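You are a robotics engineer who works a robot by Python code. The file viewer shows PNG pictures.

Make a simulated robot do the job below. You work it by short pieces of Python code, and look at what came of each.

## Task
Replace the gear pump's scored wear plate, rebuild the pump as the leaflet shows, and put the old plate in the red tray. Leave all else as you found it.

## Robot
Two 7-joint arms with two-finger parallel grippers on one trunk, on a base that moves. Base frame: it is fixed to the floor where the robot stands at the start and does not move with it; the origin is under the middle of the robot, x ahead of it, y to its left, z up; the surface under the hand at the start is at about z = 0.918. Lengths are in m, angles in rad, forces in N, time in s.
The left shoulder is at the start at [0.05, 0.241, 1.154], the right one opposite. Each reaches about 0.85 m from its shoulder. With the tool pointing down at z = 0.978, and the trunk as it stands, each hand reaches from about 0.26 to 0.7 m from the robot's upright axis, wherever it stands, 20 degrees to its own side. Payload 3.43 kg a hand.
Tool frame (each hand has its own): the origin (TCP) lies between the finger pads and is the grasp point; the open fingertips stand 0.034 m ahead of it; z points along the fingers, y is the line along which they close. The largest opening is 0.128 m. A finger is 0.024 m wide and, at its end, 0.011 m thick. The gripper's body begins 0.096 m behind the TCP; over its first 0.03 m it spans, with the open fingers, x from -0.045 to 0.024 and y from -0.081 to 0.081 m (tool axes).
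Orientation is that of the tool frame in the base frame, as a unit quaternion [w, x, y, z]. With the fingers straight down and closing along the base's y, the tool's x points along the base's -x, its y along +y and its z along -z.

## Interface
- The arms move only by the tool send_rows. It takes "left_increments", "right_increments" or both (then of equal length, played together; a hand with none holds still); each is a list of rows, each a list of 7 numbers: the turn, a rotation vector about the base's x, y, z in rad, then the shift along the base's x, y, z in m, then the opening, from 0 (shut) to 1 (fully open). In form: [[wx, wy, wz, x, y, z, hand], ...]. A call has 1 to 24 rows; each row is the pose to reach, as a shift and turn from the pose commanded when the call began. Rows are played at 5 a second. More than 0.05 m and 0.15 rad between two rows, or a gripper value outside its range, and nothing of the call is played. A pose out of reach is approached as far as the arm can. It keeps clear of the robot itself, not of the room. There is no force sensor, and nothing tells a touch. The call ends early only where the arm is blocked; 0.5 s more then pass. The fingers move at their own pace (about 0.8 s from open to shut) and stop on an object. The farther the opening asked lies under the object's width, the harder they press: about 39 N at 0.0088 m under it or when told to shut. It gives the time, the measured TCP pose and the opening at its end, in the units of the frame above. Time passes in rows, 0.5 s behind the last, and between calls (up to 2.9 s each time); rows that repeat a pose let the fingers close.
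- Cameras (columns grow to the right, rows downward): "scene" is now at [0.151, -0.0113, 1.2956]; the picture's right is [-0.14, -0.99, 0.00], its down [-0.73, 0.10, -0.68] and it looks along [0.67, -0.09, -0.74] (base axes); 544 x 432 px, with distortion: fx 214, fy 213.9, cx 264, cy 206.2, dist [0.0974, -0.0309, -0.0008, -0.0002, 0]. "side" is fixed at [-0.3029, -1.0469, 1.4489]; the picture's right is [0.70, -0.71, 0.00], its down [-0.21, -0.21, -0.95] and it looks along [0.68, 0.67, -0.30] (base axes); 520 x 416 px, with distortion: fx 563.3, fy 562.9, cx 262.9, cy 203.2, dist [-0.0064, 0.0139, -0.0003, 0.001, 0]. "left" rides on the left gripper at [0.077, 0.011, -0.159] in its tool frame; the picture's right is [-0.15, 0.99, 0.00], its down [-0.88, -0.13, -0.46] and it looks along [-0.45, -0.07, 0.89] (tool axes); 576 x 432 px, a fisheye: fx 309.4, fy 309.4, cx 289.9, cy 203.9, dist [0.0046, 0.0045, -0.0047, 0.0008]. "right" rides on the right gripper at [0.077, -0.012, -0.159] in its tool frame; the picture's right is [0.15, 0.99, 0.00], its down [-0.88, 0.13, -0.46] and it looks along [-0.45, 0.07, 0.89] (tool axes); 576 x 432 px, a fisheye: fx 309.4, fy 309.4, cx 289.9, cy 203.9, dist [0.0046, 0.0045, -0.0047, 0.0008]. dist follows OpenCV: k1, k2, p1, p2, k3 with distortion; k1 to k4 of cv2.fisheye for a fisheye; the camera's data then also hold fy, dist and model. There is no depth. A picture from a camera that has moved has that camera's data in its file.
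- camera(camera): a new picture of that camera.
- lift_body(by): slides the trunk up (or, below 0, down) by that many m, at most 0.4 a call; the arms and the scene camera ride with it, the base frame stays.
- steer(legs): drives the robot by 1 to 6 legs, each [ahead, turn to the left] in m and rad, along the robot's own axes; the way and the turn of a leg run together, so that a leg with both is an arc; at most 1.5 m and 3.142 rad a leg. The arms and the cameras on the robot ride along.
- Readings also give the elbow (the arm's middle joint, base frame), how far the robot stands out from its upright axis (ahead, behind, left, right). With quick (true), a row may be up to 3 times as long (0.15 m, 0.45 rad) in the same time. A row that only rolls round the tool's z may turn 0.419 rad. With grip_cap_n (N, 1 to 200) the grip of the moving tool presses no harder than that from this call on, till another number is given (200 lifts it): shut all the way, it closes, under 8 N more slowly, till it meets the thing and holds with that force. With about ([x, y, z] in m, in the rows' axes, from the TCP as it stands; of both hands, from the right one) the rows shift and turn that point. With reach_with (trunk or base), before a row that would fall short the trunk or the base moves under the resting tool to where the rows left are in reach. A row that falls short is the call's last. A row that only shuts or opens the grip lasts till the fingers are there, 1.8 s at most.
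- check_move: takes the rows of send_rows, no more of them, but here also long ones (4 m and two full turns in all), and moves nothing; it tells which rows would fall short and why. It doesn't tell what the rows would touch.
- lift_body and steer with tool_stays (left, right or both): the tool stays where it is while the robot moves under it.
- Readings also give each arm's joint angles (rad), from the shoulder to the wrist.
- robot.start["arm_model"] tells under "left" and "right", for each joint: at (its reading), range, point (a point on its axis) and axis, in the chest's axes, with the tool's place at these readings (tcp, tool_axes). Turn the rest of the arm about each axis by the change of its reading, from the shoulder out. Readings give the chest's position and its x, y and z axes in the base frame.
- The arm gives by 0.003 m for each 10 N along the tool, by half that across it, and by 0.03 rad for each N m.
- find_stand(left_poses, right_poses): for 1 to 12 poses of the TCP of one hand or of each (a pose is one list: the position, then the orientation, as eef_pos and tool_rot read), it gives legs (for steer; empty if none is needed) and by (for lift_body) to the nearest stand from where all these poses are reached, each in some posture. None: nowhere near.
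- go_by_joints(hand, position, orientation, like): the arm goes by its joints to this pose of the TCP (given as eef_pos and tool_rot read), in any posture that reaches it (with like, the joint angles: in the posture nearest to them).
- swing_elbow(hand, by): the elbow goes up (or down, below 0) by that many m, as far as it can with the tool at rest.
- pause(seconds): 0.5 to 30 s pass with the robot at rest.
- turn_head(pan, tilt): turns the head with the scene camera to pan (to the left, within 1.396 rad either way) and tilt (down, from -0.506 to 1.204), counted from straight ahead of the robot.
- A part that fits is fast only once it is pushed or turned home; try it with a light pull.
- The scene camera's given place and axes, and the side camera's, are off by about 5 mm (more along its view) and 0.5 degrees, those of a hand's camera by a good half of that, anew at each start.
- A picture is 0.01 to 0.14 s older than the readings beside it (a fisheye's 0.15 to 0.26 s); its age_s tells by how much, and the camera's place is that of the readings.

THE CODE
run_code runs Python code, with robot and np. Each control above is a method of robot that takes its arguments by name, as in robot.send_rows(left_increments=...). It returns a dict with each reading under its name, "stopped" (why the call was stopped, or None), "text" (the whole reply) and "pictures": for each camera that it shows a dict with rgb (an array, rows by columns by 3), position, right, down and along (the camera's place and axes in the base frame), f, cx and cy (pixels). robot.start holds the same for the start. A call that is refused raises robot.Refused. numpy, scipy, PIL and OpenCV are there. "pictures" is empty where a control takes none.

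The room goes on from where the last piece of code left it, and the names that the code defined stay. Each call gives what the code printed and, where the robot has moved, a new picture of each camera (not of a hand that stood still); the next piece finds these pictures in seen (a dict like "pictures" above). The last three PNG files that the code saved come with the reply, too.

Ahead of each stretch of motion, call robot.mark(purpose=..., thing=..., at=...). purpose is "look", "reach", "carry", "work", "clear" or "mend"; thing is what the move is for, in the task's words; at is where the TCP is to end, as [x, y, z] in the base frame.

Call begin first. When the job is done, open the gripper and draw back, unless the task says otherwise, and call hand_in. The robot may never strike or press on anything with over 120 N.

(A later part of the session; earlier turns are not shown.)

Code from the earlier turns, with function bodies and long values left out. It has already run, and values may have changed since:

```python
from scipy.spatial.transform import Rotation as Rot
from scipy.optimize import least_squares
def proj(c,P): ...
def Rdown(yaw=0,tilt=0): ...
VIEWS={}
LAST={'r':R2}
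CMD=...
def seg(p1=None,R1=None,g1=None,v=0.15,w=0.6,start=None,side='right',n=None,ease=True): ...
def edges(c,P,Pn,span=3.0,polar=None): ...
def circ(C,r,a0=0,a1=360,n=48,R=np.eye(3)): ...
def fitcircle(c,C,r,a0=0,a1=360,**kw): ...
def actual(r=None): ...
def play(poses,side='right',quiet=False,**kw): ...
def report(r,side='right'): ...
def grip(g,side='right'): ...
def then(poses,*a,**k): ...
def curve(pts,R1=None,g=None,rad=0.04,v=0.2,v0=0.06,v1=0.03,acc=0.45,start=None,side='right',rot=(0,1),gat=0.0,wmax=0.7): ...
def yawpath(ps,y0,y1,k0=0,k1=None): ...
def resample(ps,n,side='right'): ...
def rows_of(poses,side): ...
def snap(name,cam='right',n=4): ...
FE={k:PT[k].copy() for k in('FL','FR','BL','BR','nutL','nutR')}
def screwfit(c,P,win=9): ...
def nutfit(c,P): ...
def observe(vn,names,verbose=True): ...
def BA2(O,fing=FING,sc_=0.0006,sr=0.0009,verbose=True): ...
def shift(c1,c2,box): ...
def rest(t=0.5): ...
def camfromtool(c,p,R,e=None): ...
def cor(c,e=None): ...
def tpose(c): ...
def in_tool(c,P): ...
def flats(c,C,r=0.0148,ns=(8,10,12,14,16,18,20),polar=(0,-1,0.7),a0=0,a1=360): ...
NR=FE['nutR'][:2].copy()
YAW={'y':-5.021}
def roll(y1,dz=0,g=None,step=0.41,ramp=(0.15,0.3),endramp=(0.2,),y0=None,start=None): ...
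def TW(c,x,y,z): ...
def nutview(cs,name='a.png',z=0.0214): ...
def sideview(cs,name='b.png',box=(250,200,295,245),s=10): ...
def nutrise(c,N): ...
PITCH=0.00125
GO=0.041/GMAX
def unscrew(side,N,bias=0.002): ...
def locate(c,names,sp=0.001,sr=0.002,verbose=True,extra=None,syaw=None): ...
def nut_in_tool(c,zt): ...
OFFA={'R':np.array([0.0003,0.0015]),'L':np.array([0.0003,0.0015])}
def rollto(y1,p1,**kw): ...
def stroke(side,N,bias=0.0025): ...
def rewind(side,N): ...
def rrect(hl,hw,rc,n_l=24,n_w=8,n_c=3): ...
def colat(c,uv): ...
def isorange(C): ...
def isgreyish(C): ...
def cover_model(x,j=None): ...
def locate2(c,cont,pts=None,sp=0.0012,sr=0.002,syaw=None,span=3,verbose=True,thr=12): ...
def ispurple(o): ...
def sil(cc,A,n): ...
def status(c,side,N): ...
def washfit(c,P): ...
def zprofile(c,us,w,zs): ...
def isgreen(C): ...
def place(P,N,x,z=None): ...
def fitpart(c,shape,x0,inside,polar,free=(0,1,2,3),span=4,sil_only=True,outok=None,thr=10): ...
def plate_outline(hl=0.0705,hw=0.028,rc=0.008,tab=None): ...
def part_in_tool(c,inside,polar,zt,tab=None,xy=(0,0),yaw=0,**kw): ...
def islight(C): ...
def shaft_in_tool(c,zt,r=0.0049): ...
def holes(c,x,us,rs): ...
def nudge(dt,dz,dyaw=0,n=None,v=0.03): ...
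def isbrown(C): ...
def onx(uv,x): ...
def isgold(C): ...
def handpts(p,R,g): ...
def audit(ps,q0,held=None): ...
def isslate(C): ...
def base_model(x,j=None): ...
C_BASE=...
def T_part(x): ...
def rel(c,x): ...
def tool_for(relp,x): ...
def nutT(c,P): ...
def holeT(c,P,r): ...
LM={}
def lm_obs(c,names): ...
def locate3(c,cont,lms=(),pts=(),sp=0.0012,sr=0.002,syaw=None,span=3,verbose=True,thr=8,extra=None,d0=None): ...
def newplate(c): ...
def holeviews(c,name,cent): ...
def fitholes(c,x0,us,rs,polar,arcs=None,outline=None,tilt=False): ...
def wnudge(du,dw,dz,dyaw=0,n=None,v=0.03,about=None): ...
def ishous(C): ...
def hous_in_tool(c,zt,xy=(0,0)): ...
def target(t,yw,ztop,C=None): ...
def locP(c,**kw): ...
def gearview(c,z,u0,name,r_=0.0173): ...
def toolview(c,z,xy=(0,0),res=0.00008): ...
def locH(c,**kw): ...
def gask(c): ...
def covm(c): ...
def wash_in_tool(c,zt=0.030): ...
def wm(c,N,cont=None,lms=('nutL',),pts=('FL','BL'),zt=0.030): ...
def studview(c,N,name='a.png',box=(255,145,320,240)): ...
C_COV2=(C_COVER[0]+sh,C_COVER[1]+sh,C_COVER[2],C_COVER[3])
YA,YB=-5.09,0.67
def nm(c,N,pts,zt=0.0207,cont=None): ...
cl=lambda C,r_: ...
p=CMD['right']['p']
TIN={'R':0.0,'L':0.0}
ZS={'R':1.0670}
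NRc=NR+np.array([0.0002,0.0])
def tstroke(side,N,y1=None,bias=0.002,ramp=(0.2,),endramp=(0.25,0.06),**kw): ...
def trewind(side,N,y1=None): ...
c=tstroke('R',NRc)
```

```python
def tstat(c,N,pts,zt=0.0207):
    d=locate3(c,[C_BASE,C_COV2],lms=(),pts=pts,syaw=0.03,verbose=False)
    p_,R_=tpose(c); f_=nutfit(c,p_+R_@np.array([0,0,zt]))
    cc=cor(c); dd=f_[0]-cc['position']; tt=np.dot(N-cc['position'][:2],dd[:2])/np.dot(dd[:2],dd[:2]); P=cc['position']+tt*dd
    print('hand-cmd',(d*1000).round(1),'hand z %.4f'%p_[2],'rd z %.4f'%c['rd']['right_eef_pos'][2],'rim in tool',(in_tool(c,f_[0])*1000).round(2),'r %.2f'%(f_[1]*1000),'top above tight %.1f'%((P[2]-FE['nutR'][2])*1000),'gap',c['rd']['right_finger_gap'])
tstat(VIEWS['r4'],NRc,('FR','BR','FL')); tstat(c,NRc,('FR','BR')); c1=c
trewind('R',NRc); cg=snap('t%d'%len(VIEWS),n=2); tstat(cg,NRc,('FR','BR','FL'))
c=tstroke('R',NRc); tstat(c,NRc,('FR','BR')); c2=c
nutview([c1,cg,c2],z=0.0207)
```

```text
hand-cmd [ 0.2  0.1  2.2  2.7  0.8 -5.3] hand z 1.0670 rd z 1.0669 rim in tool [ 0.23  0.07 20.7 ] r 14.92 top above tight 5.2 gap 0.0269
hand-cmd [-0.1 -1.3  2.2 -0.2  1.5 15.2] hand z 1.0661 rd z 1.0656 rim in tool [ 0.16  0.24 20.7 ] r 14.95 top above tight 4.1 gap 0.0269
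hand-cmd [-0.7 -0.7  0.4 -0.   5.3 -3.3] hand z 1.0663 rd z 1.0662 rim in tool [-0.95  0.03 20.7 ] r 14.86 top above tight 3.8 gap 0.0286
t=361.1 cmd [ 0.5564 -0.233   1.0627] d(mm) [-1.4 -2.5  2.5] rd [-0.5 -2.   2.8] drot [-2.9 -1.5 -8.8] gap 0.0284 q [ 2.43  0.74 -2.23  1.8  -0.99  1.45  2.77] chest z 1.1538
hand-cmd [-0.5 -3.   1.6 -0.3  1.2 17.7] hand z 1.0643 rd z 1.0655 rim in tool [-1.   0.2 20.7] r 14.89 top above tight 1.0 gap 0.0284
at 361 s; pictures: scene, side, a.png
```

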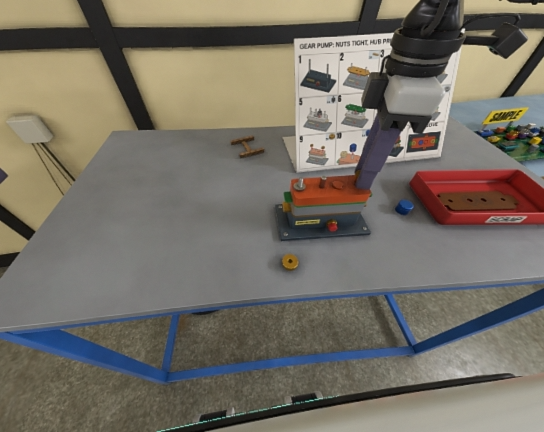

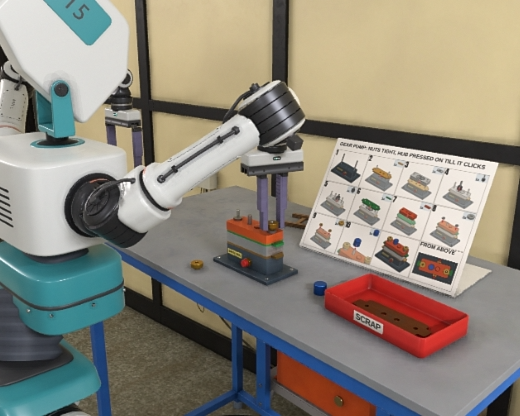

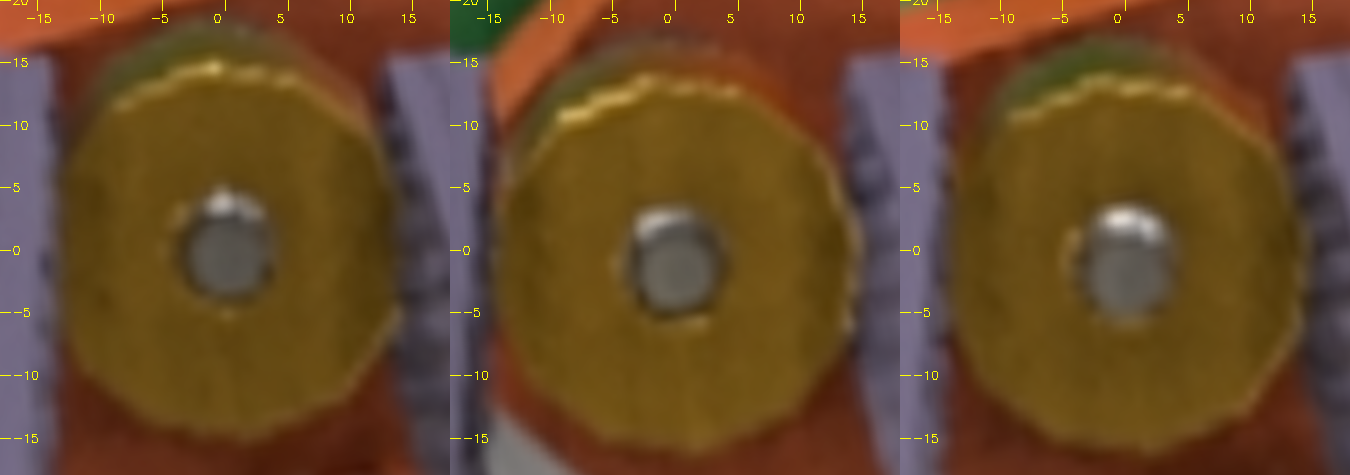

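```python
OFFB={'R':np.array([0.0006,0.0006]),'L':np.array([0.0,0.0])}
def offy(side,y): 
    s=(YB-y)/(YB-YA); return OFFA[side]*s+OFFB[side]*(1-s)
def tstroke(side,N,y1=None,bias=0.002,ramp=(0.2,),endramp=(0.25,0.06),**kw):
    y1=YA if y1 is None else y1; dy=YAW['y']-y1; z=ZS[side]-PITCH*(TIN[side]+dy)/(2*np.pi)
    r=play(rollto(y1,np.r_[N+offy(side,y1),z-bias],ramp=ramp,endramp=endramp,**kw),quiet=False); YAW['y']=y1; TIN[side]+=dy
    c=snap('t%d'%len(VIEWS),n=2); c['contact']=True; return c
def trewind(side,N,y1=None):
    y1=YB if y1 is None else y1; z=ZS[side]-PITCH*TIN[side]/(2*np.pi)
    play(grip(GO),quiet=True)
    play(rollto(y1,np.r_[N+offy(side,y1),z],ramp=(0.25,),endramp=(0.25,0.08)),quiet=True); YAW['y']=y1
    play(grip(0),quiet=True)
trewind('R',NRc); cg=snap('t%d'%len(VIEWS),n=2); tstat(cg,NRc,('FR','BR','FL'))
c=tstroke('R',NRc); tstat(c,NRc,('FR','BR')); c3=c
nutview([c2,cg,c3],z=0.0207)
```

```text
hand-cmd [-0.2 -0.6 -0.3 -0.3  1.4 -1.1] hand z 1.0644 rd z 1.0637 rim in tool [-0.15  0.12 20.7 ] r 14.89 top above tight 3.0 gap 0.029
t=369.8 cmd [ 0.5564 -0.233   1.0616] d(mm) [-0.6 -1.7  1.4] rd [-0.6 -0.8  1.7] drot [ 1.4 -0.3 -2.1] gap 0.029 q [ 2.41  0.75 -2.21  1.8  -1.    1.45  2.77] chest z 1.1526
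hand-cmd [-0.2 -1.3  1.5 -0.3  0.4 54.5] hand z 1.0631 rd z 1.0633 rim in tool [-0.24  0.24 20.7 ] r 14.88 top above tight 1.9 gap 0.029
at 370 s; pictures: scene, side, a.png
```

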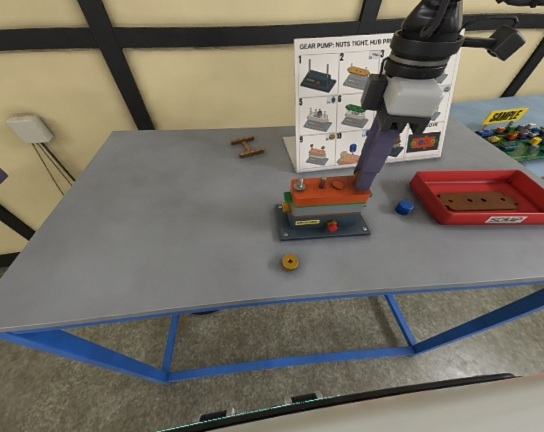

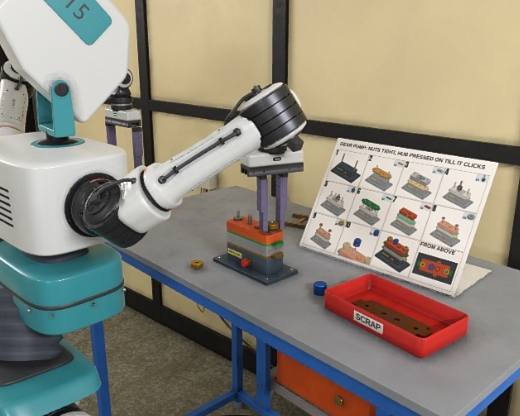

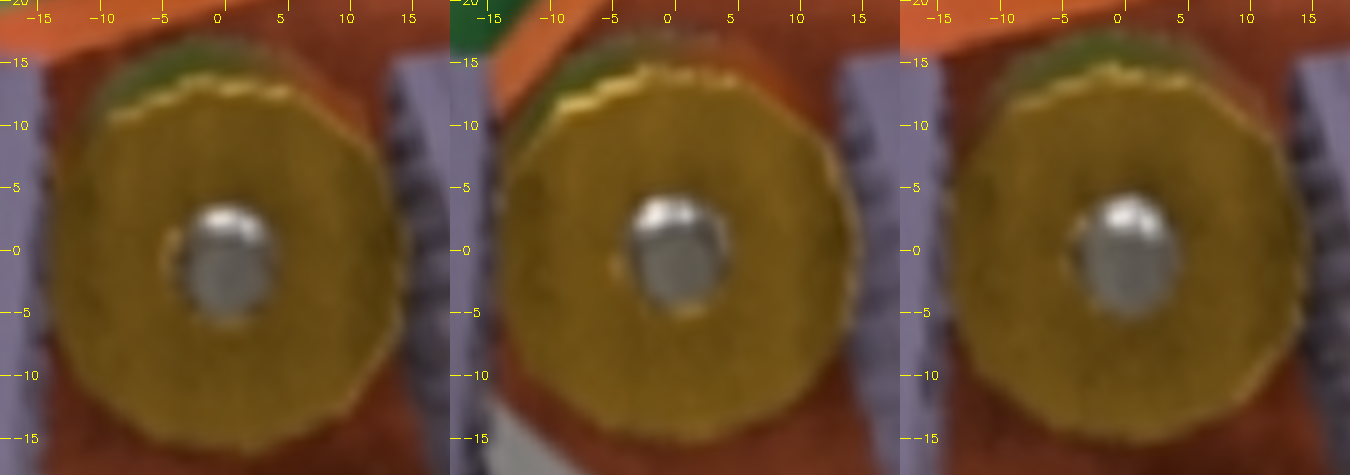

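```python
trewind('R',NRc); cg=snap('t%d'%len(VIEWS),n=2); tstat(cg,NRc,('FR','BR','FL'))
c=tstroke('R',NRc); tstat(c,NRc,('FR','BR')); c4=c
nutview([c3,cg,c4],z=0.0207)
```

```text
hand-cmd [ 0.5 -0.5 -0.5 -0.4  5.  -3. ] hand z 1.0631 rd z 1.0647 rim in tool [ 0.7   0.09 20.7 ] r 14.89 top above tight 1.0 gap 0.0272
t=378.4 cmd [ 0.5564 -0.233   1.0604] d(mm) [ 0.5 -0.   2.3] rd [ 1.2 -0.2  1.3] drot [ 2.1 -1.7 -4.8] gap 0.0269 q [ 2.41  0.75 -2.22  1.8  -1.    1.45  2.77] chest z 1.1541
hand-cmd [ 0.1 -0.5  1.8 -0.1  0.6 15.5] hand z 1.0622 rd z 1.0617 rim in tool [ 0.72  0.14 20.7 ] r 15.00 top above tight 0.8 gap 0.0269
at 378 s; pictures: scene, side, a.png
```

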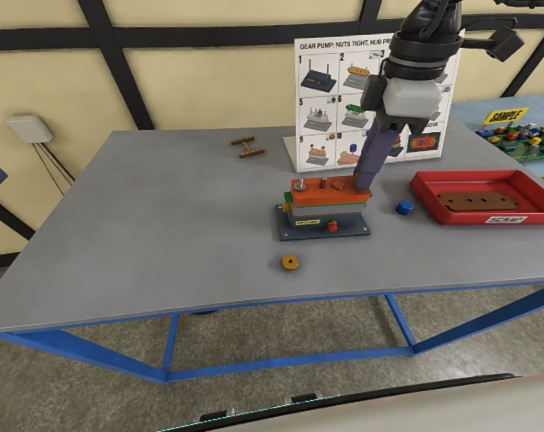

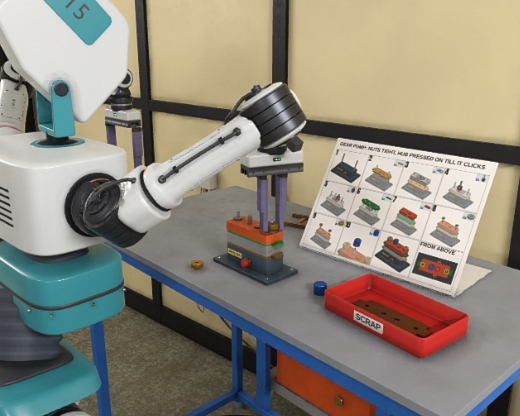

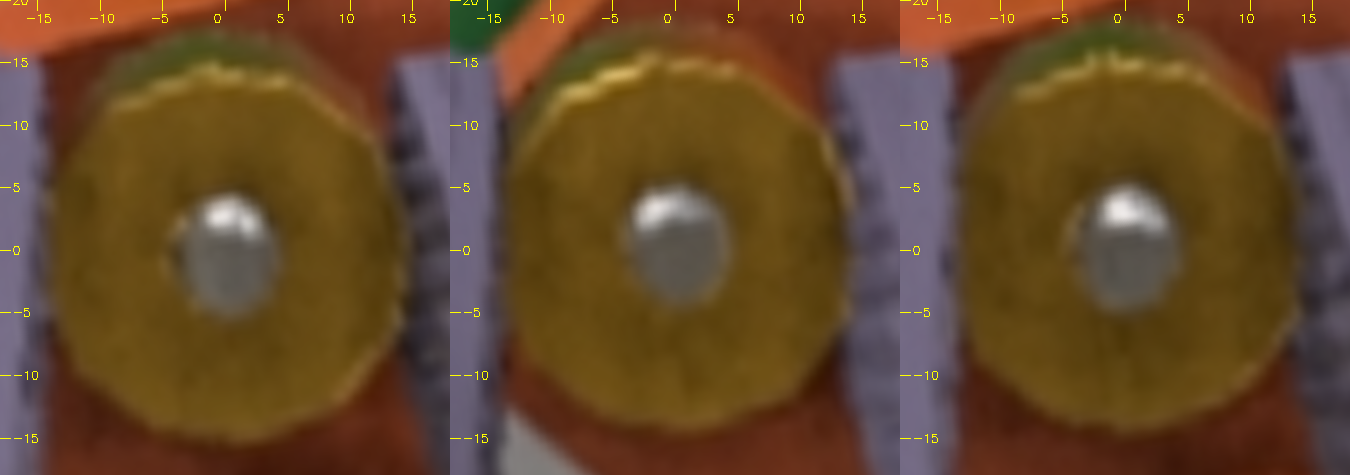

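```python
def polyfit(c,zt=0.0207):
    p_,R_=tpose(c); f_=nutfit(c,p_+R_@np.array([0,0,zt])); C=f_[0]
    A,B=circ(C,0.0147,n=180); cc=cor(c); e_,n_,st=edges(cc,A,B,3,(0,-1,0.7))
    # radial position of the edge along each ray
    uvA=proj(cc,A); duv=(proj(cc,B)-uvA); nrm=(B-A); sc=np.linalg.norm(nrm,axis=1)/np.linalg.norm(duv,axis=1)
    dr=((e_-uvA)*duv).sum(1)/np.linalg.norm(duv,axis=1)*sc
    rel=(A-C)@R_; ang=np.arctan2(rel[:,1],rel[:,0]); m=(st>10)
    X=np.c_[np.ones(len(ang)),np.cos(ang),np.sin(ang),np.cos(2*ang),np.sin(2*ang),np.cos(3*ang),np.sin(3*ang),np.cos(12*ang),np.sin(12*ang)]
    s=least_squares(lambda b:(X[m]@b-dr[m]*1000),np.zeros(9),loss='soft_l1',f_scale=0.15); b=s.x
    ph=np.arctan2(b[8],b[7])/12; print('corner phase in tool %.3f rad amp %.2f n %d'%(ph,np.hypot(b[7],b[8]),m.sum())); return ph
for x_ in (VIEWS['e9'],VIEWS['r4'],c1,c2,c3,cg,c4): polyfit(x_)
for k in ('m0','n0','n1','n2','n24','n26','n27','n30','l0','n42','n43','n44','n45'):
    v=VIEWS[k]; R=v['cmd'][1]; print(k,'yaw %.3f'%(np.arctan2(R[1,1],R[0,1])-np.pi/2),v['rd']['right_finger_gap'],end=' '); polyfit(v,0.0192+(0.0045 if k=='m0' else 0))
```

```text
corner phase in tool -0.110 rad amp 0.18 n 180
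corner phase in tool -0.119 rad amp 0.17 n 176
corner phase in tool -0.116 rad amp 0.19 n 176
corner phase in tool -0.128 rad amp 0.22 n 173
corner phase in tool -0.129 rad amp 0.20 n 180
corner phase in tool -0.120 rad amp 0.17 n 180
corner phase in tool -0.099 rad amp 0.19 n 171
m0 yaw 1.193 0.0406 corner phase in tool -0.123 rad amp 0.18 n 180
n0 yaw 1.262 0.0277 corner phase in tool -0.251 rad amp 0.06 n 179
n1 yaw -1.879 0.027 corner phase in tool 0.111 rad amp 0.18 n 180
n2 yaw 0.530 0.027 corner phase in tool 0.129 rad amp 0.18 n 179
n24 yaw 0.670 0.0268 corner phase in tool -0.091 rad amp 0.14 n 177
n26 yaw 0.670 0.0286 corner phase in tool -0.108 rad amp 0.21 n 180
n27 yaw 0.670 0.0286 corner phase in tool -0.126 rad amp 0.19 n 176
n30 yaw 0.670 0.0269 corner phase in tool -0.121 rad amp 0.15 n 173
l0 yaw 0.739 0.0271 corner phase in tool 0.134 rad amp 0.13 n 135
n42 yaw 0.739 0.0285 corner phase in tool 0.136 rad amp 0.13 n 151
n43 yaw 0.739 0.0287 corner phase in tool 0.129 rad amp 0.12 n 137
n44 yaw 0.739 0.0272 corner phase in tool 0.116 rad amp 0.14 n 141
n45 yaw 0.739 0.0283 corner phase in tool 0.084 rad amp 0.09 n 131
at 378 s; pictures: none, as the robot has not moved
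```

```python
polyfit(VIEWS['m1'],0.0192+0.017)
OFFB['R']=np.array([0.0003,0.0004])
trewind('R',NRc); cg=snap('t%d'%len(VIEWS),n=2); tstat(cg,NRc,('FR','BR','FL')); polyfit(cg)
c=tstroke('R',NRc,YB-2.1,bias=0.0015,endramp=(0.2,0.1)); polyfit(c); c5=c
nutview([cg,c5],z=0.0207)
```

```text
corner phase in tool 0.248 rad amp 0.17 n 178
hand-cmd [-0.4 -0.7 -0.2  0.8  0.7 -0.9] hand z 1.0622 rd z 1.0621 rim in tool [-0.74  0.08 20.7 ] r 14.94 top above tight 1.0 gap 0.0286
corner phase in tool -0.123 rad amp 0.17 n 180
t=385.3 cmd [ 0.5564 -0.2336  1.0605] d(mm) [-0.8 -0.3 -0.1] rd [-0.3 -0.4  1.2] drot [-4.3 -2.  -3.1] gap 0.0286 q [ 2.08  0.85 -1.77  1.81 -1.21  1.68 -0.77] chest z 1.1544
corner phase in tool -0.116 rad amp 0.19 n 180
at 385 s; pictures: scene, right, side, a.png
```

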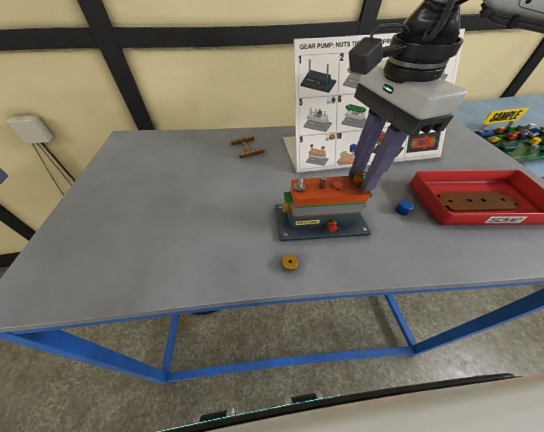

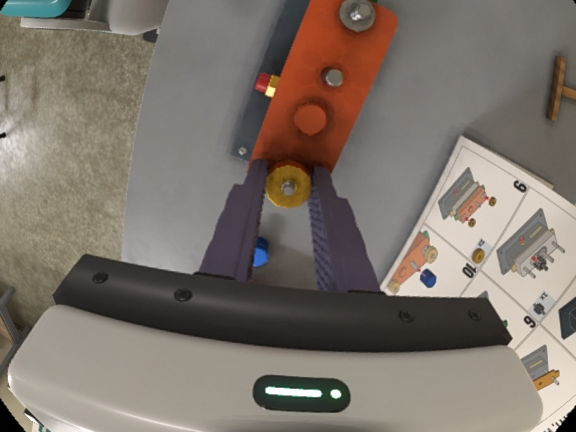

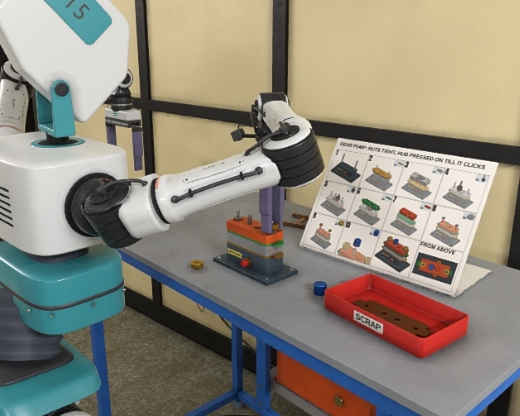

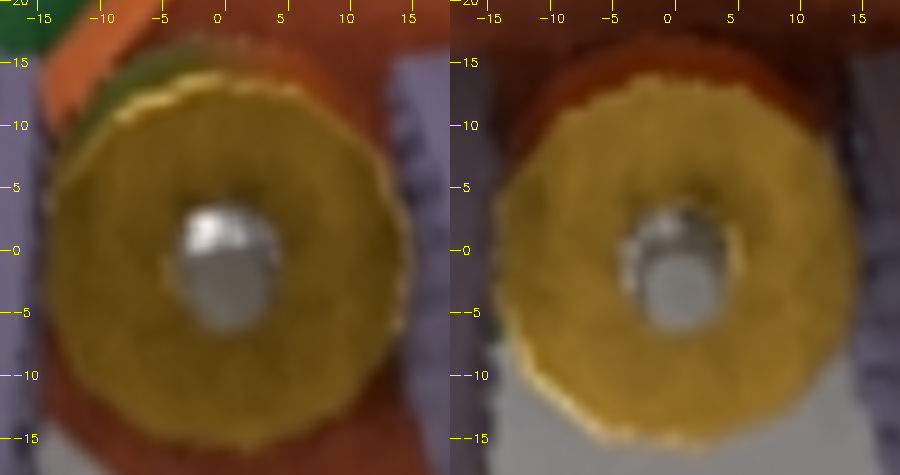

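```python
def yawlag(r=None):
    r=LAST['r'] if r is None else r; p,R=actual(r); a=Rot.from_matrix(R@CMD['right']['R'].T).as_rotvec()[2]
    q=r['right_tool_rot']; Rr=Rot.from_quat([q[1],q[2],q[3],q[0]]).as_matrix(); b=Rot.from_matrix(Rr@CMD['right']['R'].T).as_rotvec()[2]; return a,b
print([k for k in LAST['r'].keys()])
def tighten(side,N,ph0,step=0.38,nmax=8):
    for i in range(nmax):
        c=tstroke(side,N,YAW['y']-step,bias=0.0015); ph=polyfit(c); lag=yawlag(); slip=(ph-ph0+0.2618)%0.5236-0.2618
        print('turns %.2f slip %.3f lag %.3f %.3f'%(TIN[side]/2/np.pi,slip,*lag))
        if abs(slip)>0.04 or lag[0]>0.012: break
    return c
c=tighten('R',NRc,-0.118,nmax=6)
nutview([c5,c],z=0.0207)
```

```text
['stopped', 'text', 'clock', 'left_eef_pos', 'left_tool_rot', 'left_finger_gap', 'left_joint angles', 'left_elbow', 'right_eef_pos', 'right_tool_rot', 'right_finger_gap', 'right_joint angles', 'right_elbow', "right joints allow a turn about the tool's z of", 'trunk travel left (down, up)', 'robot x, y, heading', 'stands out', 'chest position', 'chest axes', 'head pan, tilt', 'pictures']
t=386.1 cmd [ 0.5564 -0.2336  1.0604] d(mm) [-0.1 -1.2  0.9] rd [-0.4  0.2  0.2] drot [-0.9 -4.   0.6] gap 0.0272 q [ 2.11  0.85 -1.81  1.81 -1.19  1.66 -0.4 ] chest z 1.1555
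corner phase in tool 0.132 rad amp 0.13 n 180
turns 4.06 slip 0.250 lag 0.001 0.001
at 386 s; pictures: scene, right, side, a.png
```

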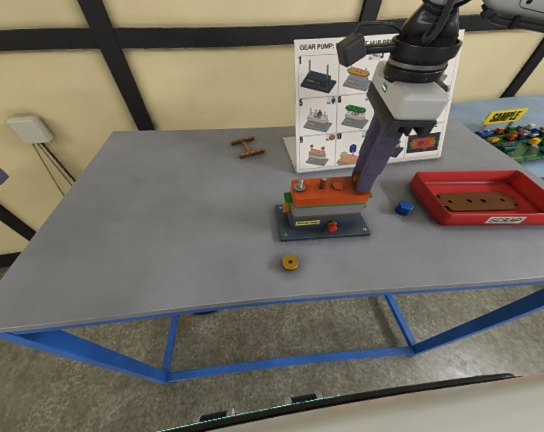

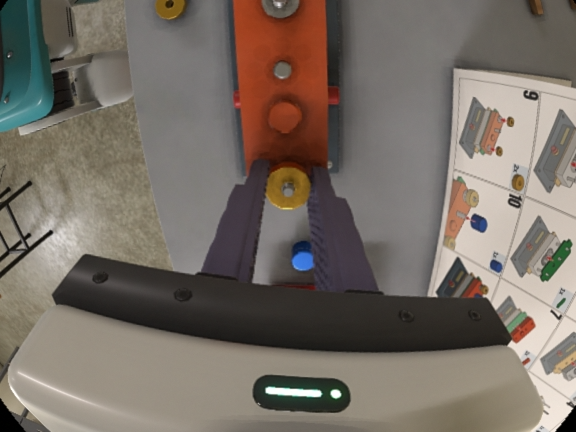

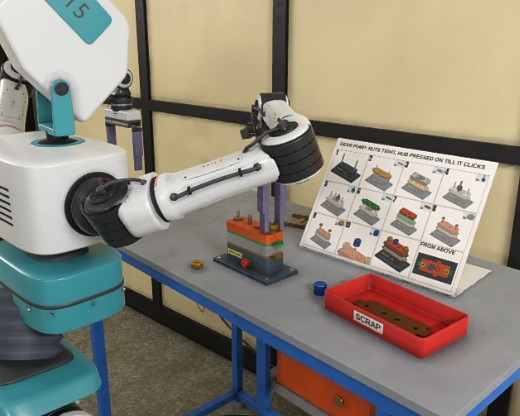

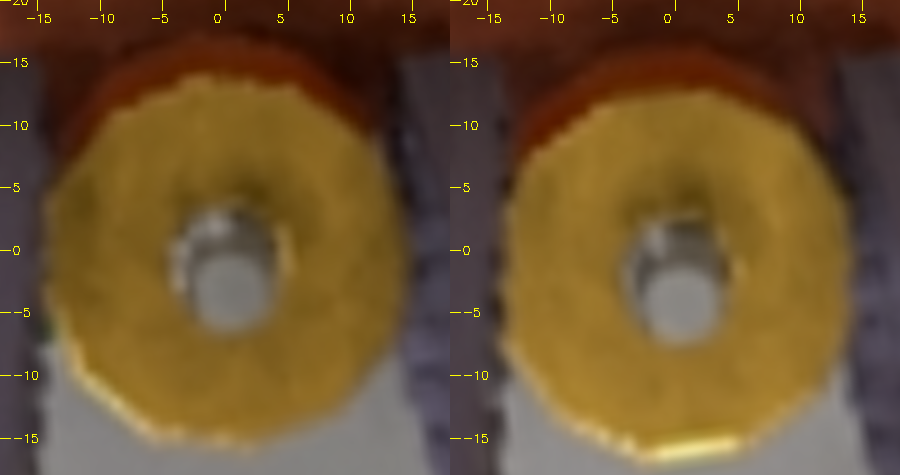

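```python
def wphase(c,ph): 
    p,R=actual(c['rd']); y=np.arctan2(R[1,1],R[0,1])-np.pi/2; return (y-ph)%0.5236
for k,zt in (('m0',0.0237),('m1',0.0362)): print(k,'world phase %.3f'%wphase(VIEWS[k],polyfit(VIEWS[k],zt)))
print('before %.3f'%wphase(c5,polyfit(c5)),'now %.3f'%wphase(c,polyfit(c))); c6=c
c=tstroke('R',NRc,YAW['y']-0.15,bias=0.0015); print('world phase %.3f'%wphase(c,polyfit(c)),yawlag())
nutview([c6,c],z=0.0207)
```

```text
corner phase in tool -0.123 rad amp 0.18 n 180
m0 world phase 0.409
corner phase in tool 0.248 rad amp 0.17 n 178
m1 world phase 0.039
corner phase in tool -0.116 rad amp 0.19 n 180
corner phase in tool 0.132 rad amp 0.13 n 180
before 0.406 now 0.158
t=386.6 cmd [ 0.5564 -0.2335  1.0604] d(mm) [0.1 2.  1.5] rd [-0.3  0.2  0.1] drot [-0.7 -4.3 13.6] gap 0.0272 q [ 2.12  0.85 -1.82  1.81 -1.19  1.65 -0.26] chest z 1.1554
corner phase in tool 0.128 rad amp 0.17 n 180
world phase 0.020 (np.float64(0.013499578962262927), np.float64(0.007730878702517053))
at 387 s; pictures: scene, right, side, a.png
```

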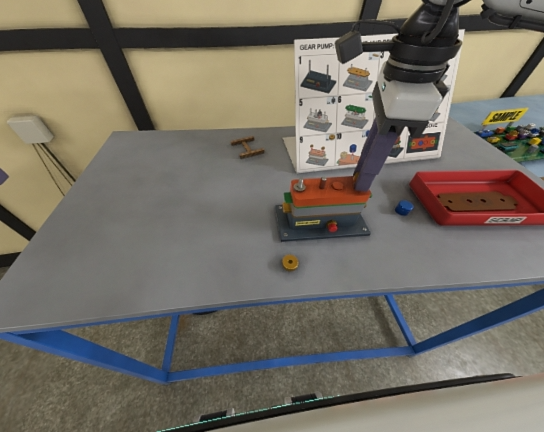

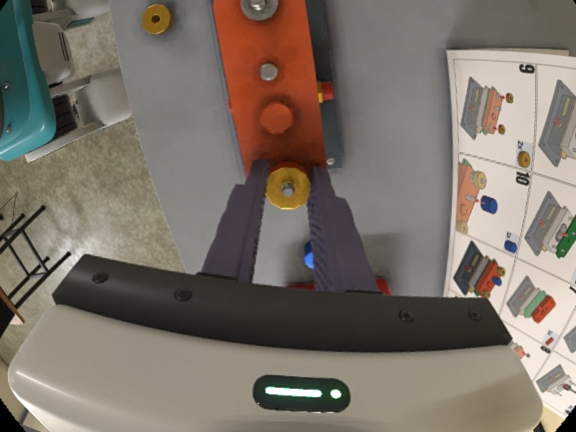

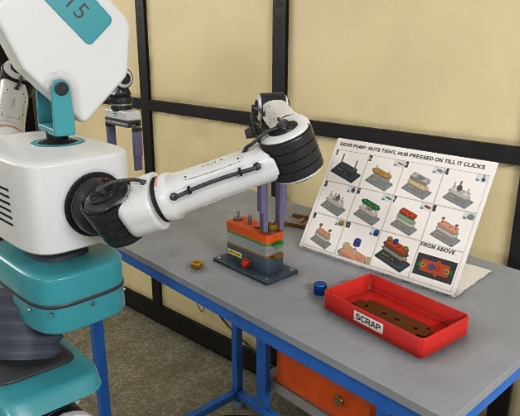

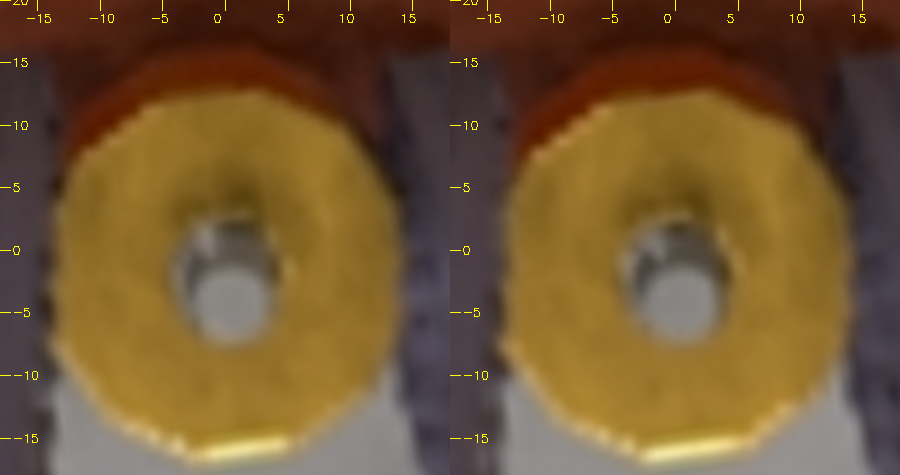

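```python
def tighten(side,N,ph0,step=0.2,nmax=6):
    for i in range(nmax):
        c=tstroke(side,N,YAW['y']-step,bias=0.0015); ph=polyfit(c); lag=yawlag(); slip=(ph-ph0+0.42)%0.5236-0.42; ph0=ph
        print('   turns %.3f slip %.3f lag %.3f %.3f'%(TIN[side]/2/np.pi,slip,*lag))
        if slip<-0.1: break
    return c
c7=c; c=tighten('R',NRc,0.128,nmax=4)
nutview([c7,c],z=0.0207)
```

```text
t=387.3 cmd [ 0.5564 -0.2335  1.0604] d(mm) [0.8 1.8 1.5] rd [-0.1  0.3  0.1] drot [-2.7 -4.2 16.9] gap 0.027 q [ 2.12  0.84 -1.83  1.81 -1.19  1.65 -0.06] chest z 1.1554
corner phase in tool 0.078 rad amp 0.19 n 180
   turns 4.117 slip -0.050 lag 0.017 0.011
t=388.1 cmd [ 0.5564 -0.2335  1.0603] d(mm) [2.8 0.  0.6] rd [0.7 1.9 0.1] drot [-3.2 -1.3 21.8] gap 0.0271 q [ 2.16  0.84 -1.87  1.8  -1.16  1.63  0.12] chest z 1.1533
corner phase in tool 0.084 rad amp 0.17 n 180
   turns 4.149 slip 0.006 lag 0.022 0.018
t=388.9 cmd [ 0.5564 -0.2334  1.0603] d(mm) [1.8 0.7 1.3] rd [0.8 1.6 0.1] drot [-0.4 -3.6 22.4] gap 0.0272 q [ 2.17  0.84 -1.88  1.81 -1.16  1.62  0.32] chest z 1.1533
corner phase in tool 0.073 rad amp 0.17 n 180
   turns 4.181 slip -0.011 lag 0.022 0.020
t=389.7 cmd [ 0.5564 -0.2334  1.0602] d(mm) [2.2 0.5 0.1] rd [-0.  -0.6  0.3] drot [-0.4  0.4 19.1] gap 0.0283 q [ 2.18  0.83 -1.9   1.8  -1.15  1.62  0.51] chest z 1.1533
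corner phase in tool -0.108 rad amp 0.17 n 179
   turns 4.213 slip -0.181 lag 0.019 0.013
at 390 s; pictures: scene, right, side, a.png
```

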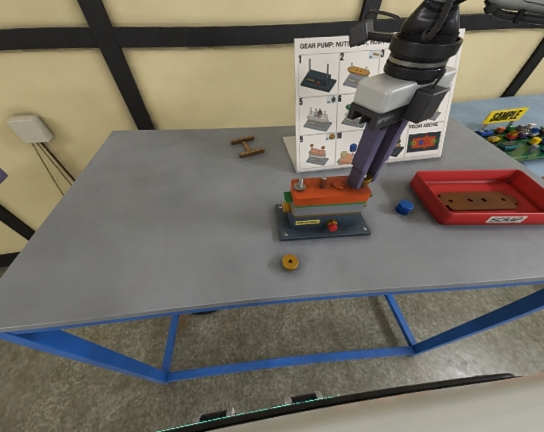

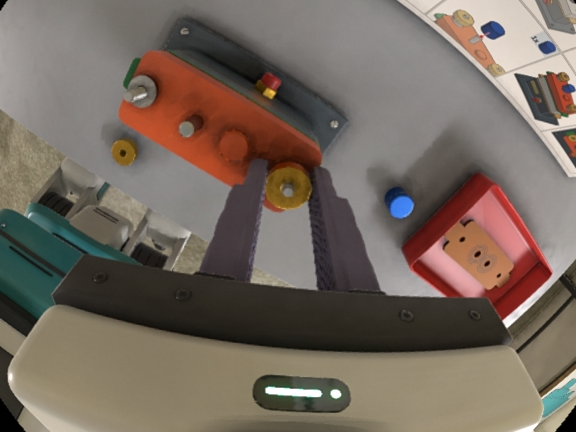

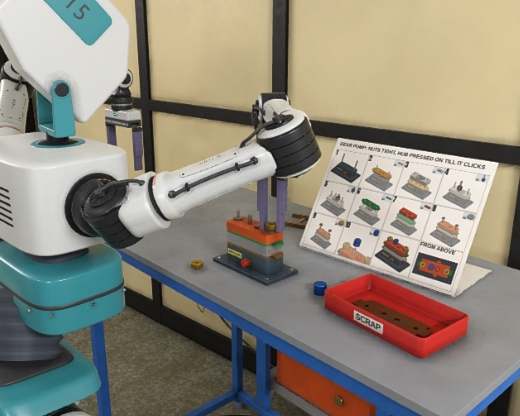

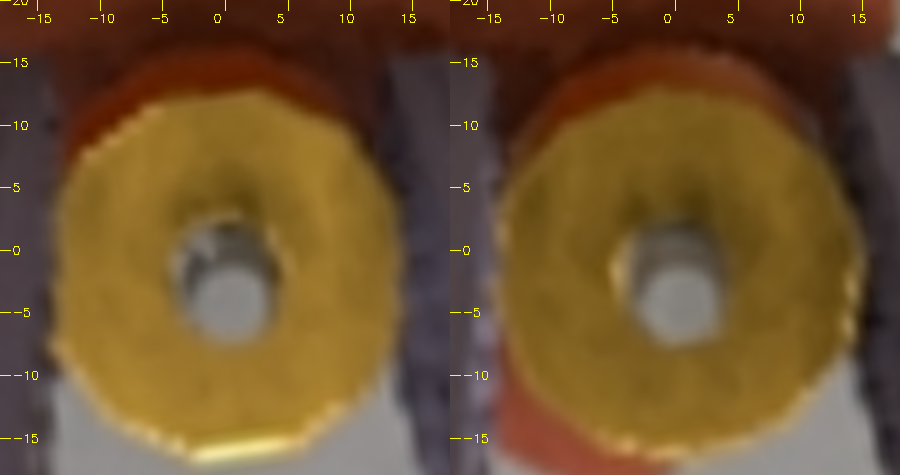

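```python
c8=c; ph0=-0.108; tot=0
for i in range(3):
    c=tstroke('R',NRc,YAW['y']-0.2,bias=0.0015); ph=polyfit(c); lag=yawlag(); slip=(ph-ph0+0.42)%0.5236-0.42; ph0=ph; tot+=0.2+slip
    print('   turns %.3f slip %.3f lag %.3f %.3f'%(TIN['R']/2/np.pi,slip,*lag),'nut turned %.3f'%tot,'world %.3f'%((YAW['y']+lag[0]-ph)%0.5236))
    if i==1 and abs(tot)<0.06: break
nutview([c8,c],z=0.0207)
```

```text
t=390.5 cmd [ 0.5564 -0.2334  1.0602] d(mm) [ 2.  -0.9 -0.1] rd [ 0.1 -0.7  0.3] drot [-0.4  2.2 16.6] gap 0.0291 q [ 2.19  0.83 -1.91  1.8  -1.14  1.61  0.71] chest z 1.1533
corner phase in tool 0.219 rad amp 0.14 n 176
   turns 4.245 slip -0.197 lag 0.017 0.013 nut turned 0.003 world 0.503
t=391.2 cmd [ 0.5564 -0.2333  1.0602] d(mm) [ 1.5 -1.8  1.5] rd [-0.3 -0.9  0.2] drot [0.1 2.8 5. ] gap 0.028 q [ 2.22  0.83 -1.95  1.8  -1.13  1.59  0.92] chest z 1.1537
corner phase in tool 0.012 rad amp 0.17 n 176
   turns 4.276 slip -0.206 lag 0.005 0.000 nut turned -0.003 world 0.498
at 391 s; pictures: scene, right, side, a.png
```

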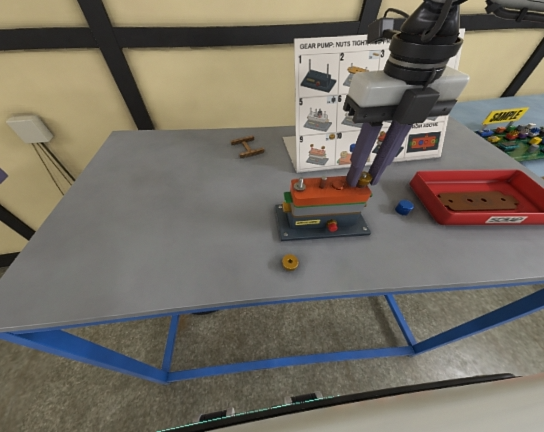

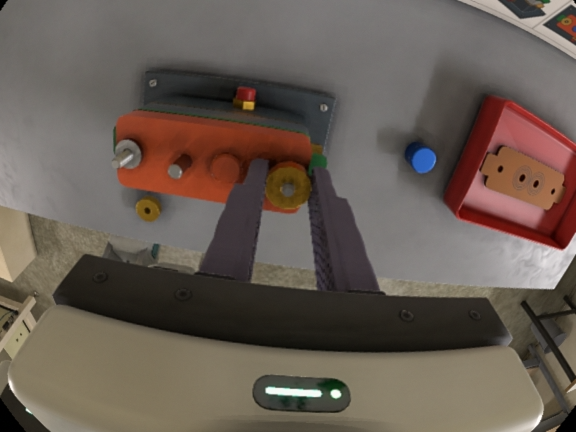

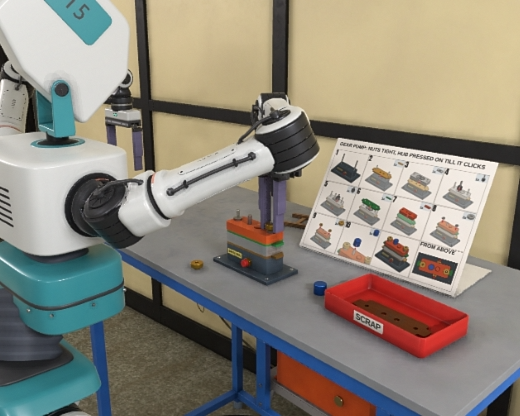

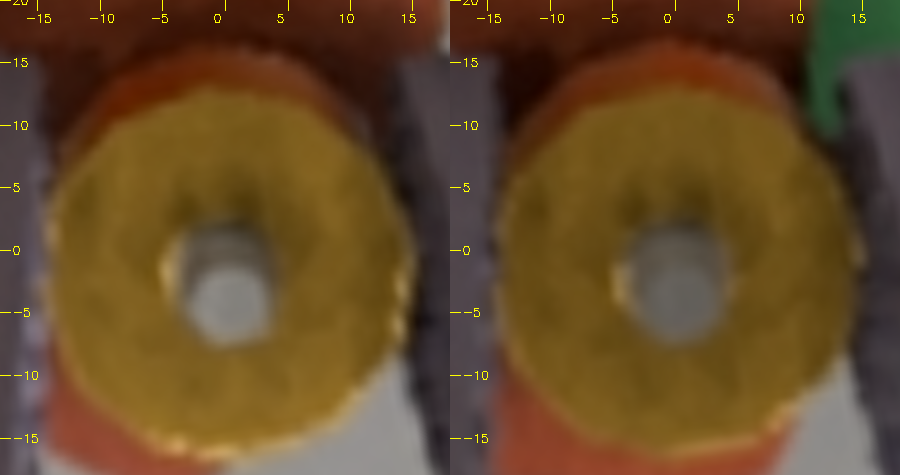

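```python
c9=c; ph0=0.012
y1=YAW['y']-0.40; p=CMD['right']['p']
ps=[(p,Rdown(YAW['y']-s),0) for s in (0.15,0.24,0.32,0.40)]
play(ps); YAW['y']=y1; TIN['R']+=0.40
c=snap('t%d'%len(VIEWS),n=2); ph=polyfit(c); lag=yawlag(); slip=(ph-ph0+0.45)%0.5236-0.45
print('slip %.3f lag %.3f %.3f'%(slip,*lag),'world %.3f'%((YAW['y']+lag[0]-ph)%0.5236))
nutview([c9,c],z=0.0207)
```

```text
t=392.3 cmd [ 0.5564 -0.2333  1.0602] d(mm) [ 1.9 -0.4  0.5] rd [0.5 0.4 1.1] drot [ 0.2  2.2 21.4] gap 0.0286 q [ 2.26  0.81 -2.    1.81 -1.11  1.56  1.29] chest z 1.1543
corner phase in tool 0.186 rad amp 0.11 n 174
slip -0.350 lag 0.021 0.018 world 0.464
at 392 s; pictures: scene, right, side, a.png
```

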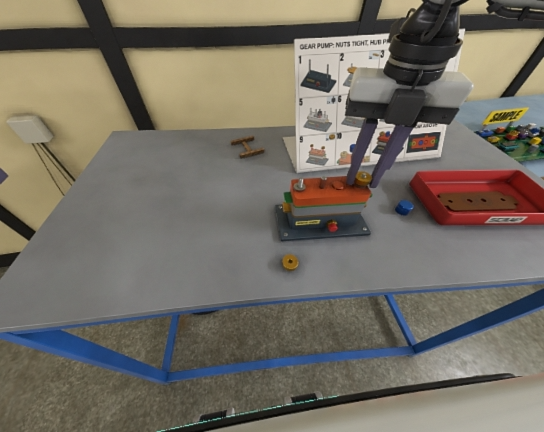

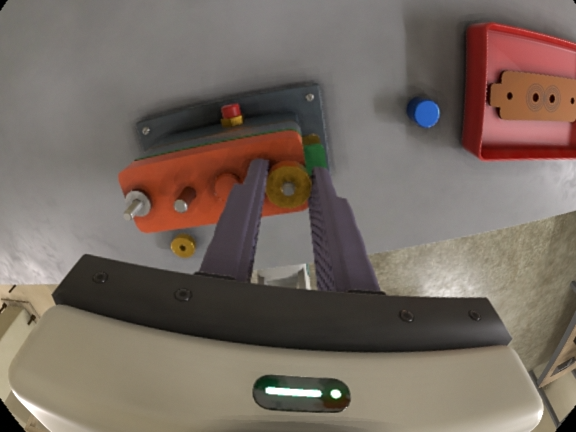

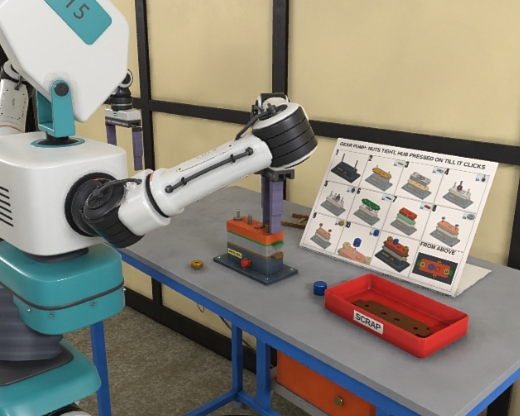

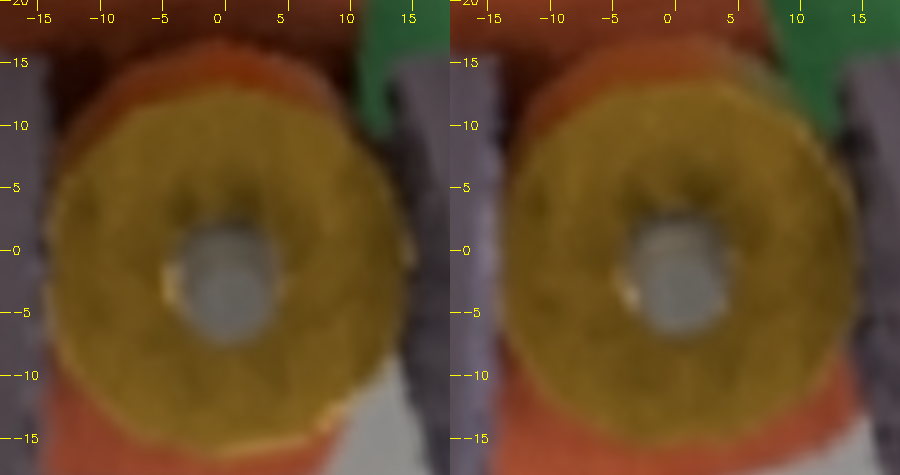

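```python
p=CMD['right']['p']
play(seg([p[0],p[1],1.0650],n=2,ease=False))
c=snap('t%d'%len(VIEWS),n=3); polyfit(c); tstat(c,NRc,('BR','BL'))
nutview([c9,c],z=0.0207)
print('e4',polyfit(VIEWS['e4'],0.0195),'e5',polyfit(VIEWS['e5'],0.0195))
v=VIEWS['w6']; p_,R_=tpose(v); print(nutfit(v,LM['nutL']))
```

```text
t=392.9 cmd [ 0.5564 -0.2333  1.065 ] d(mm) [ 0.7 -1.1 -4.4] rd [ 0.6  0.4 -3.7] drot [-3.4  3.8 15.4] gap 0.0287 q [ 2.26  0.81 -2.    1.8  -1.11  1.56  1.29] chest z 1.1541
corner phase in tool 0.137 rad amp 0.13 n 166
hand-cmd [ 0.2 -1.3 -4.3 -3.1  2.3 12.1] hand z 1.0607 rd z 1.0613 rim in tool [-1.47  0.22 20.7 ] r 14.85 top above tight 0.7 gap 0.0287
corner phase in tool 0.118 rad amp 0.17 n 180
corner phase in tool 0.155 rad amp 0.18 n 180
e4 0.11849916551638667 e5 0.15460776325919987
(array([ 0.4594, -0.0867,  0.933 ]), np.float64(0.014729600224143664), 0.34, 48)
at 393 s; pictures: scene, side, a.png
```

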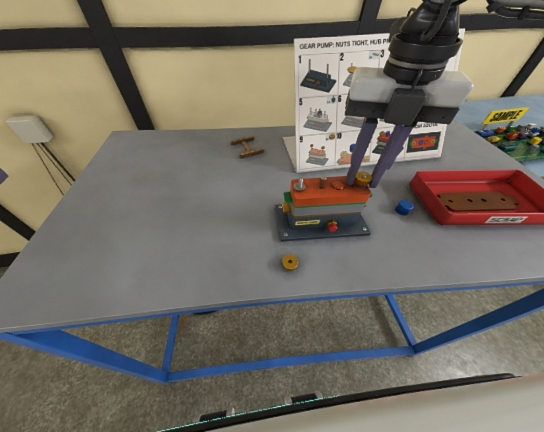

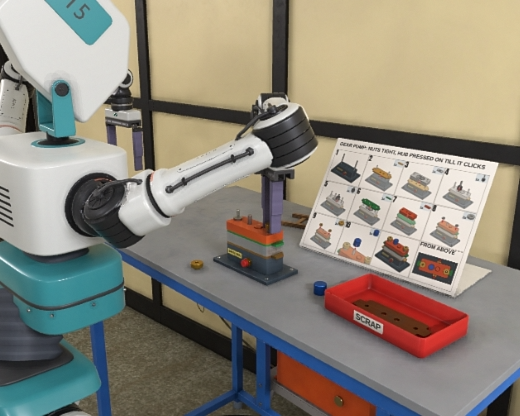

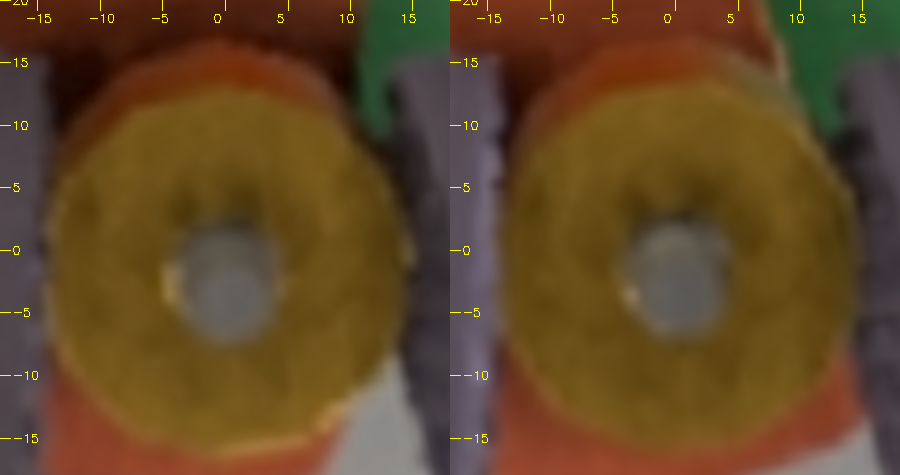

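```python
robot.mark(purpose='clear',thing='right nut',at=[0.5564,-0.2333,1.10])
play(grip(GO),quiet=True)
cR=snap('t%d'%len(VIEWS),n=4)
S=LM['nutL']; YP=-1.36
robot.mark(purpose='reach',thing='left nut',at=[S[0],S[1],0.9537])
p=CMD['right']['p']
ps=curve([[p[0],p[1],1.112],[S[0],S[1],1.09],[S[0],S[1],0.972]],R1=Rdown(YP),g=GO,rad=[0.022,0.06],v=0.22,rot=(0.04,0.85),wmax=0.72)
print(len(ps),[np.round(q[0],3).tolist() for q in ps])
play(ps); YAW['y']=YP; rest()
c=snap('e10'); t,f_=nut_in_tool(c,0.039); print(t*1000,f_); polyfit(c,0.039)
nutview([c],z=0.039)
```

```text
19 [[0.556, -0.233, 1.085], [0.553, -0.228, 1.106], [0.544, -0.214, 1.109], [0.535, -0.201, 1.107], [0.527, -0.189, 1.105], [0.519, -0.177, 1.104], [0.512, -0.166, 1.102], [0.505, -0.155, 1.1], [0.498, -0.145, 1.099], [0.491, -0.134, 1.097], [0.484, -0.123, 1.094], [0.477, -0.113, 1.089], [0.47, -0.103, 1.081], [0.465, -0.094, 1.07], [0.461, -0.089, 1.054], [0.46, -0.086, 1.032], [0.46, -0.086, 1.004], [0.46, -0.086, 0.983], [0.46, -0.086, 0.972]]
t=397.9 cmd [ 0.4596 -0.0863  0.972 ] d(mm) [-1.2  1.   0.1] rd [-0.9  0.8 -0.8] drot [-2.4  2.5  3.6] gap 0.0406 q [ 1.92  0.54 -1.73  2.13 -1.31  1.43 -0.23] chest z 1.1544
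[-0.226   0.4045 39.    ] (array([ 0.46  , -0.0864,  0.933 ]), np.float64(0.014774439356021187), 0.26, 48)
corner phase in tool -0.129 rad amp 0.18 n 180
at 398 s; pictures: scene, right, side, a.png
```

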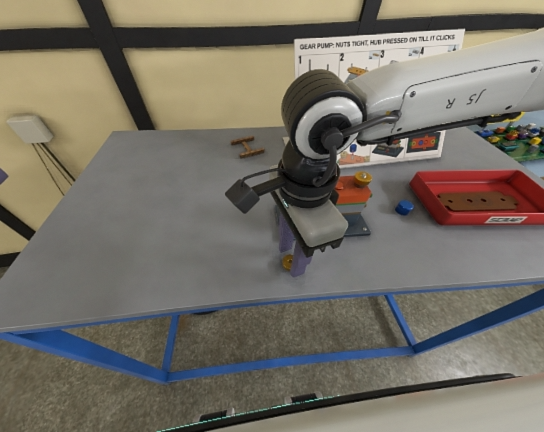

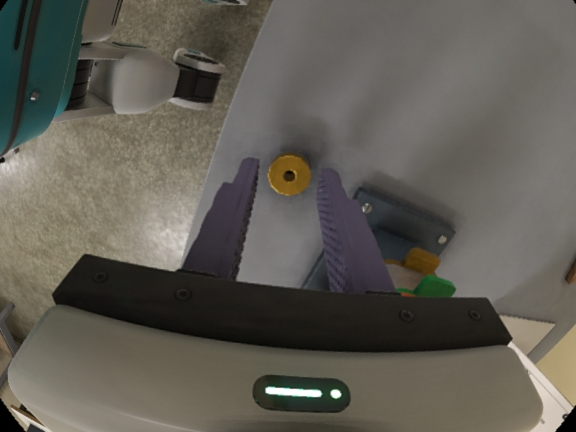

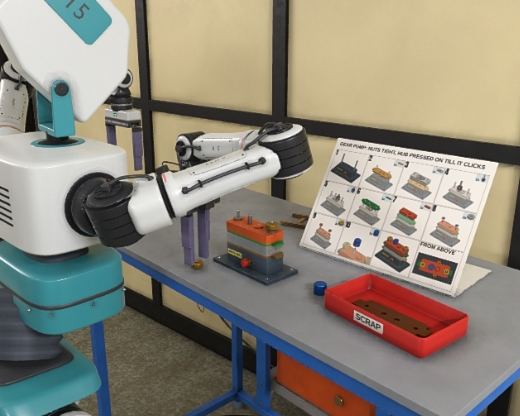

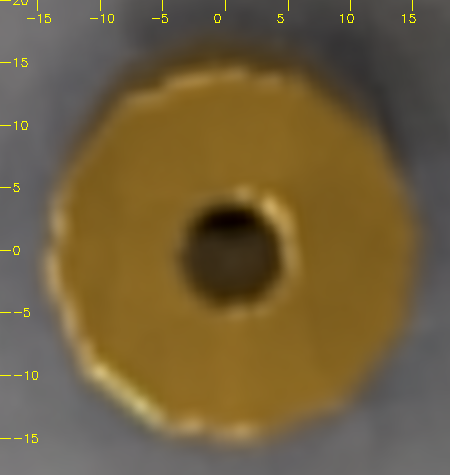

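```python
ps=nudge((-0.0002,0.0003),0.9537-CMD['right']['p'][2],0,n=4)
ps=ps+[(ps[-1][0],ps[-1][1],0)]
play(ps); rest()
c=snap('e11'); t,f_=nut_in_tool(c,0.0207); print(t*1000,f_); polyfit(c)
p_,R_=tpose(c); h_=holeT(c,p_+R_@np.array([0,0,0.0207]),0.0043); print(in_tool(c,h_[0])*1000,h_)
nutview([c,VIEWS['e9']],z=0.0207)
```

```text
t=400.2 cmd [ 0.4599 -0.0864  0.9537] d(mm) [ 0.5  1.7 -0.4] rd [ 1.1 -1.5  0.2] drot [-0.3  2.   3.4] gap 0.0267 q [ 1.88  0.53 -1.76  2.14 -1.36  1.41 -0.22] chest z 1.1544
[ 0.3644 -0.3681 20.7   ] (array([ 0.4595, -0.0862,  0.933 ]), np.float64(0.014685402791857064), 0.44, 39)
corner phase in tool -0.116 rad amp 0.17 n 180
[ 0.2057 -0.1643 20.7   ] (array([ 0.4597, -0.0863,  0.933 ]), np.float64(0.004025567090915385), 0.22, 48)
at 401 s; pictures: scene, right, side, a.png
```

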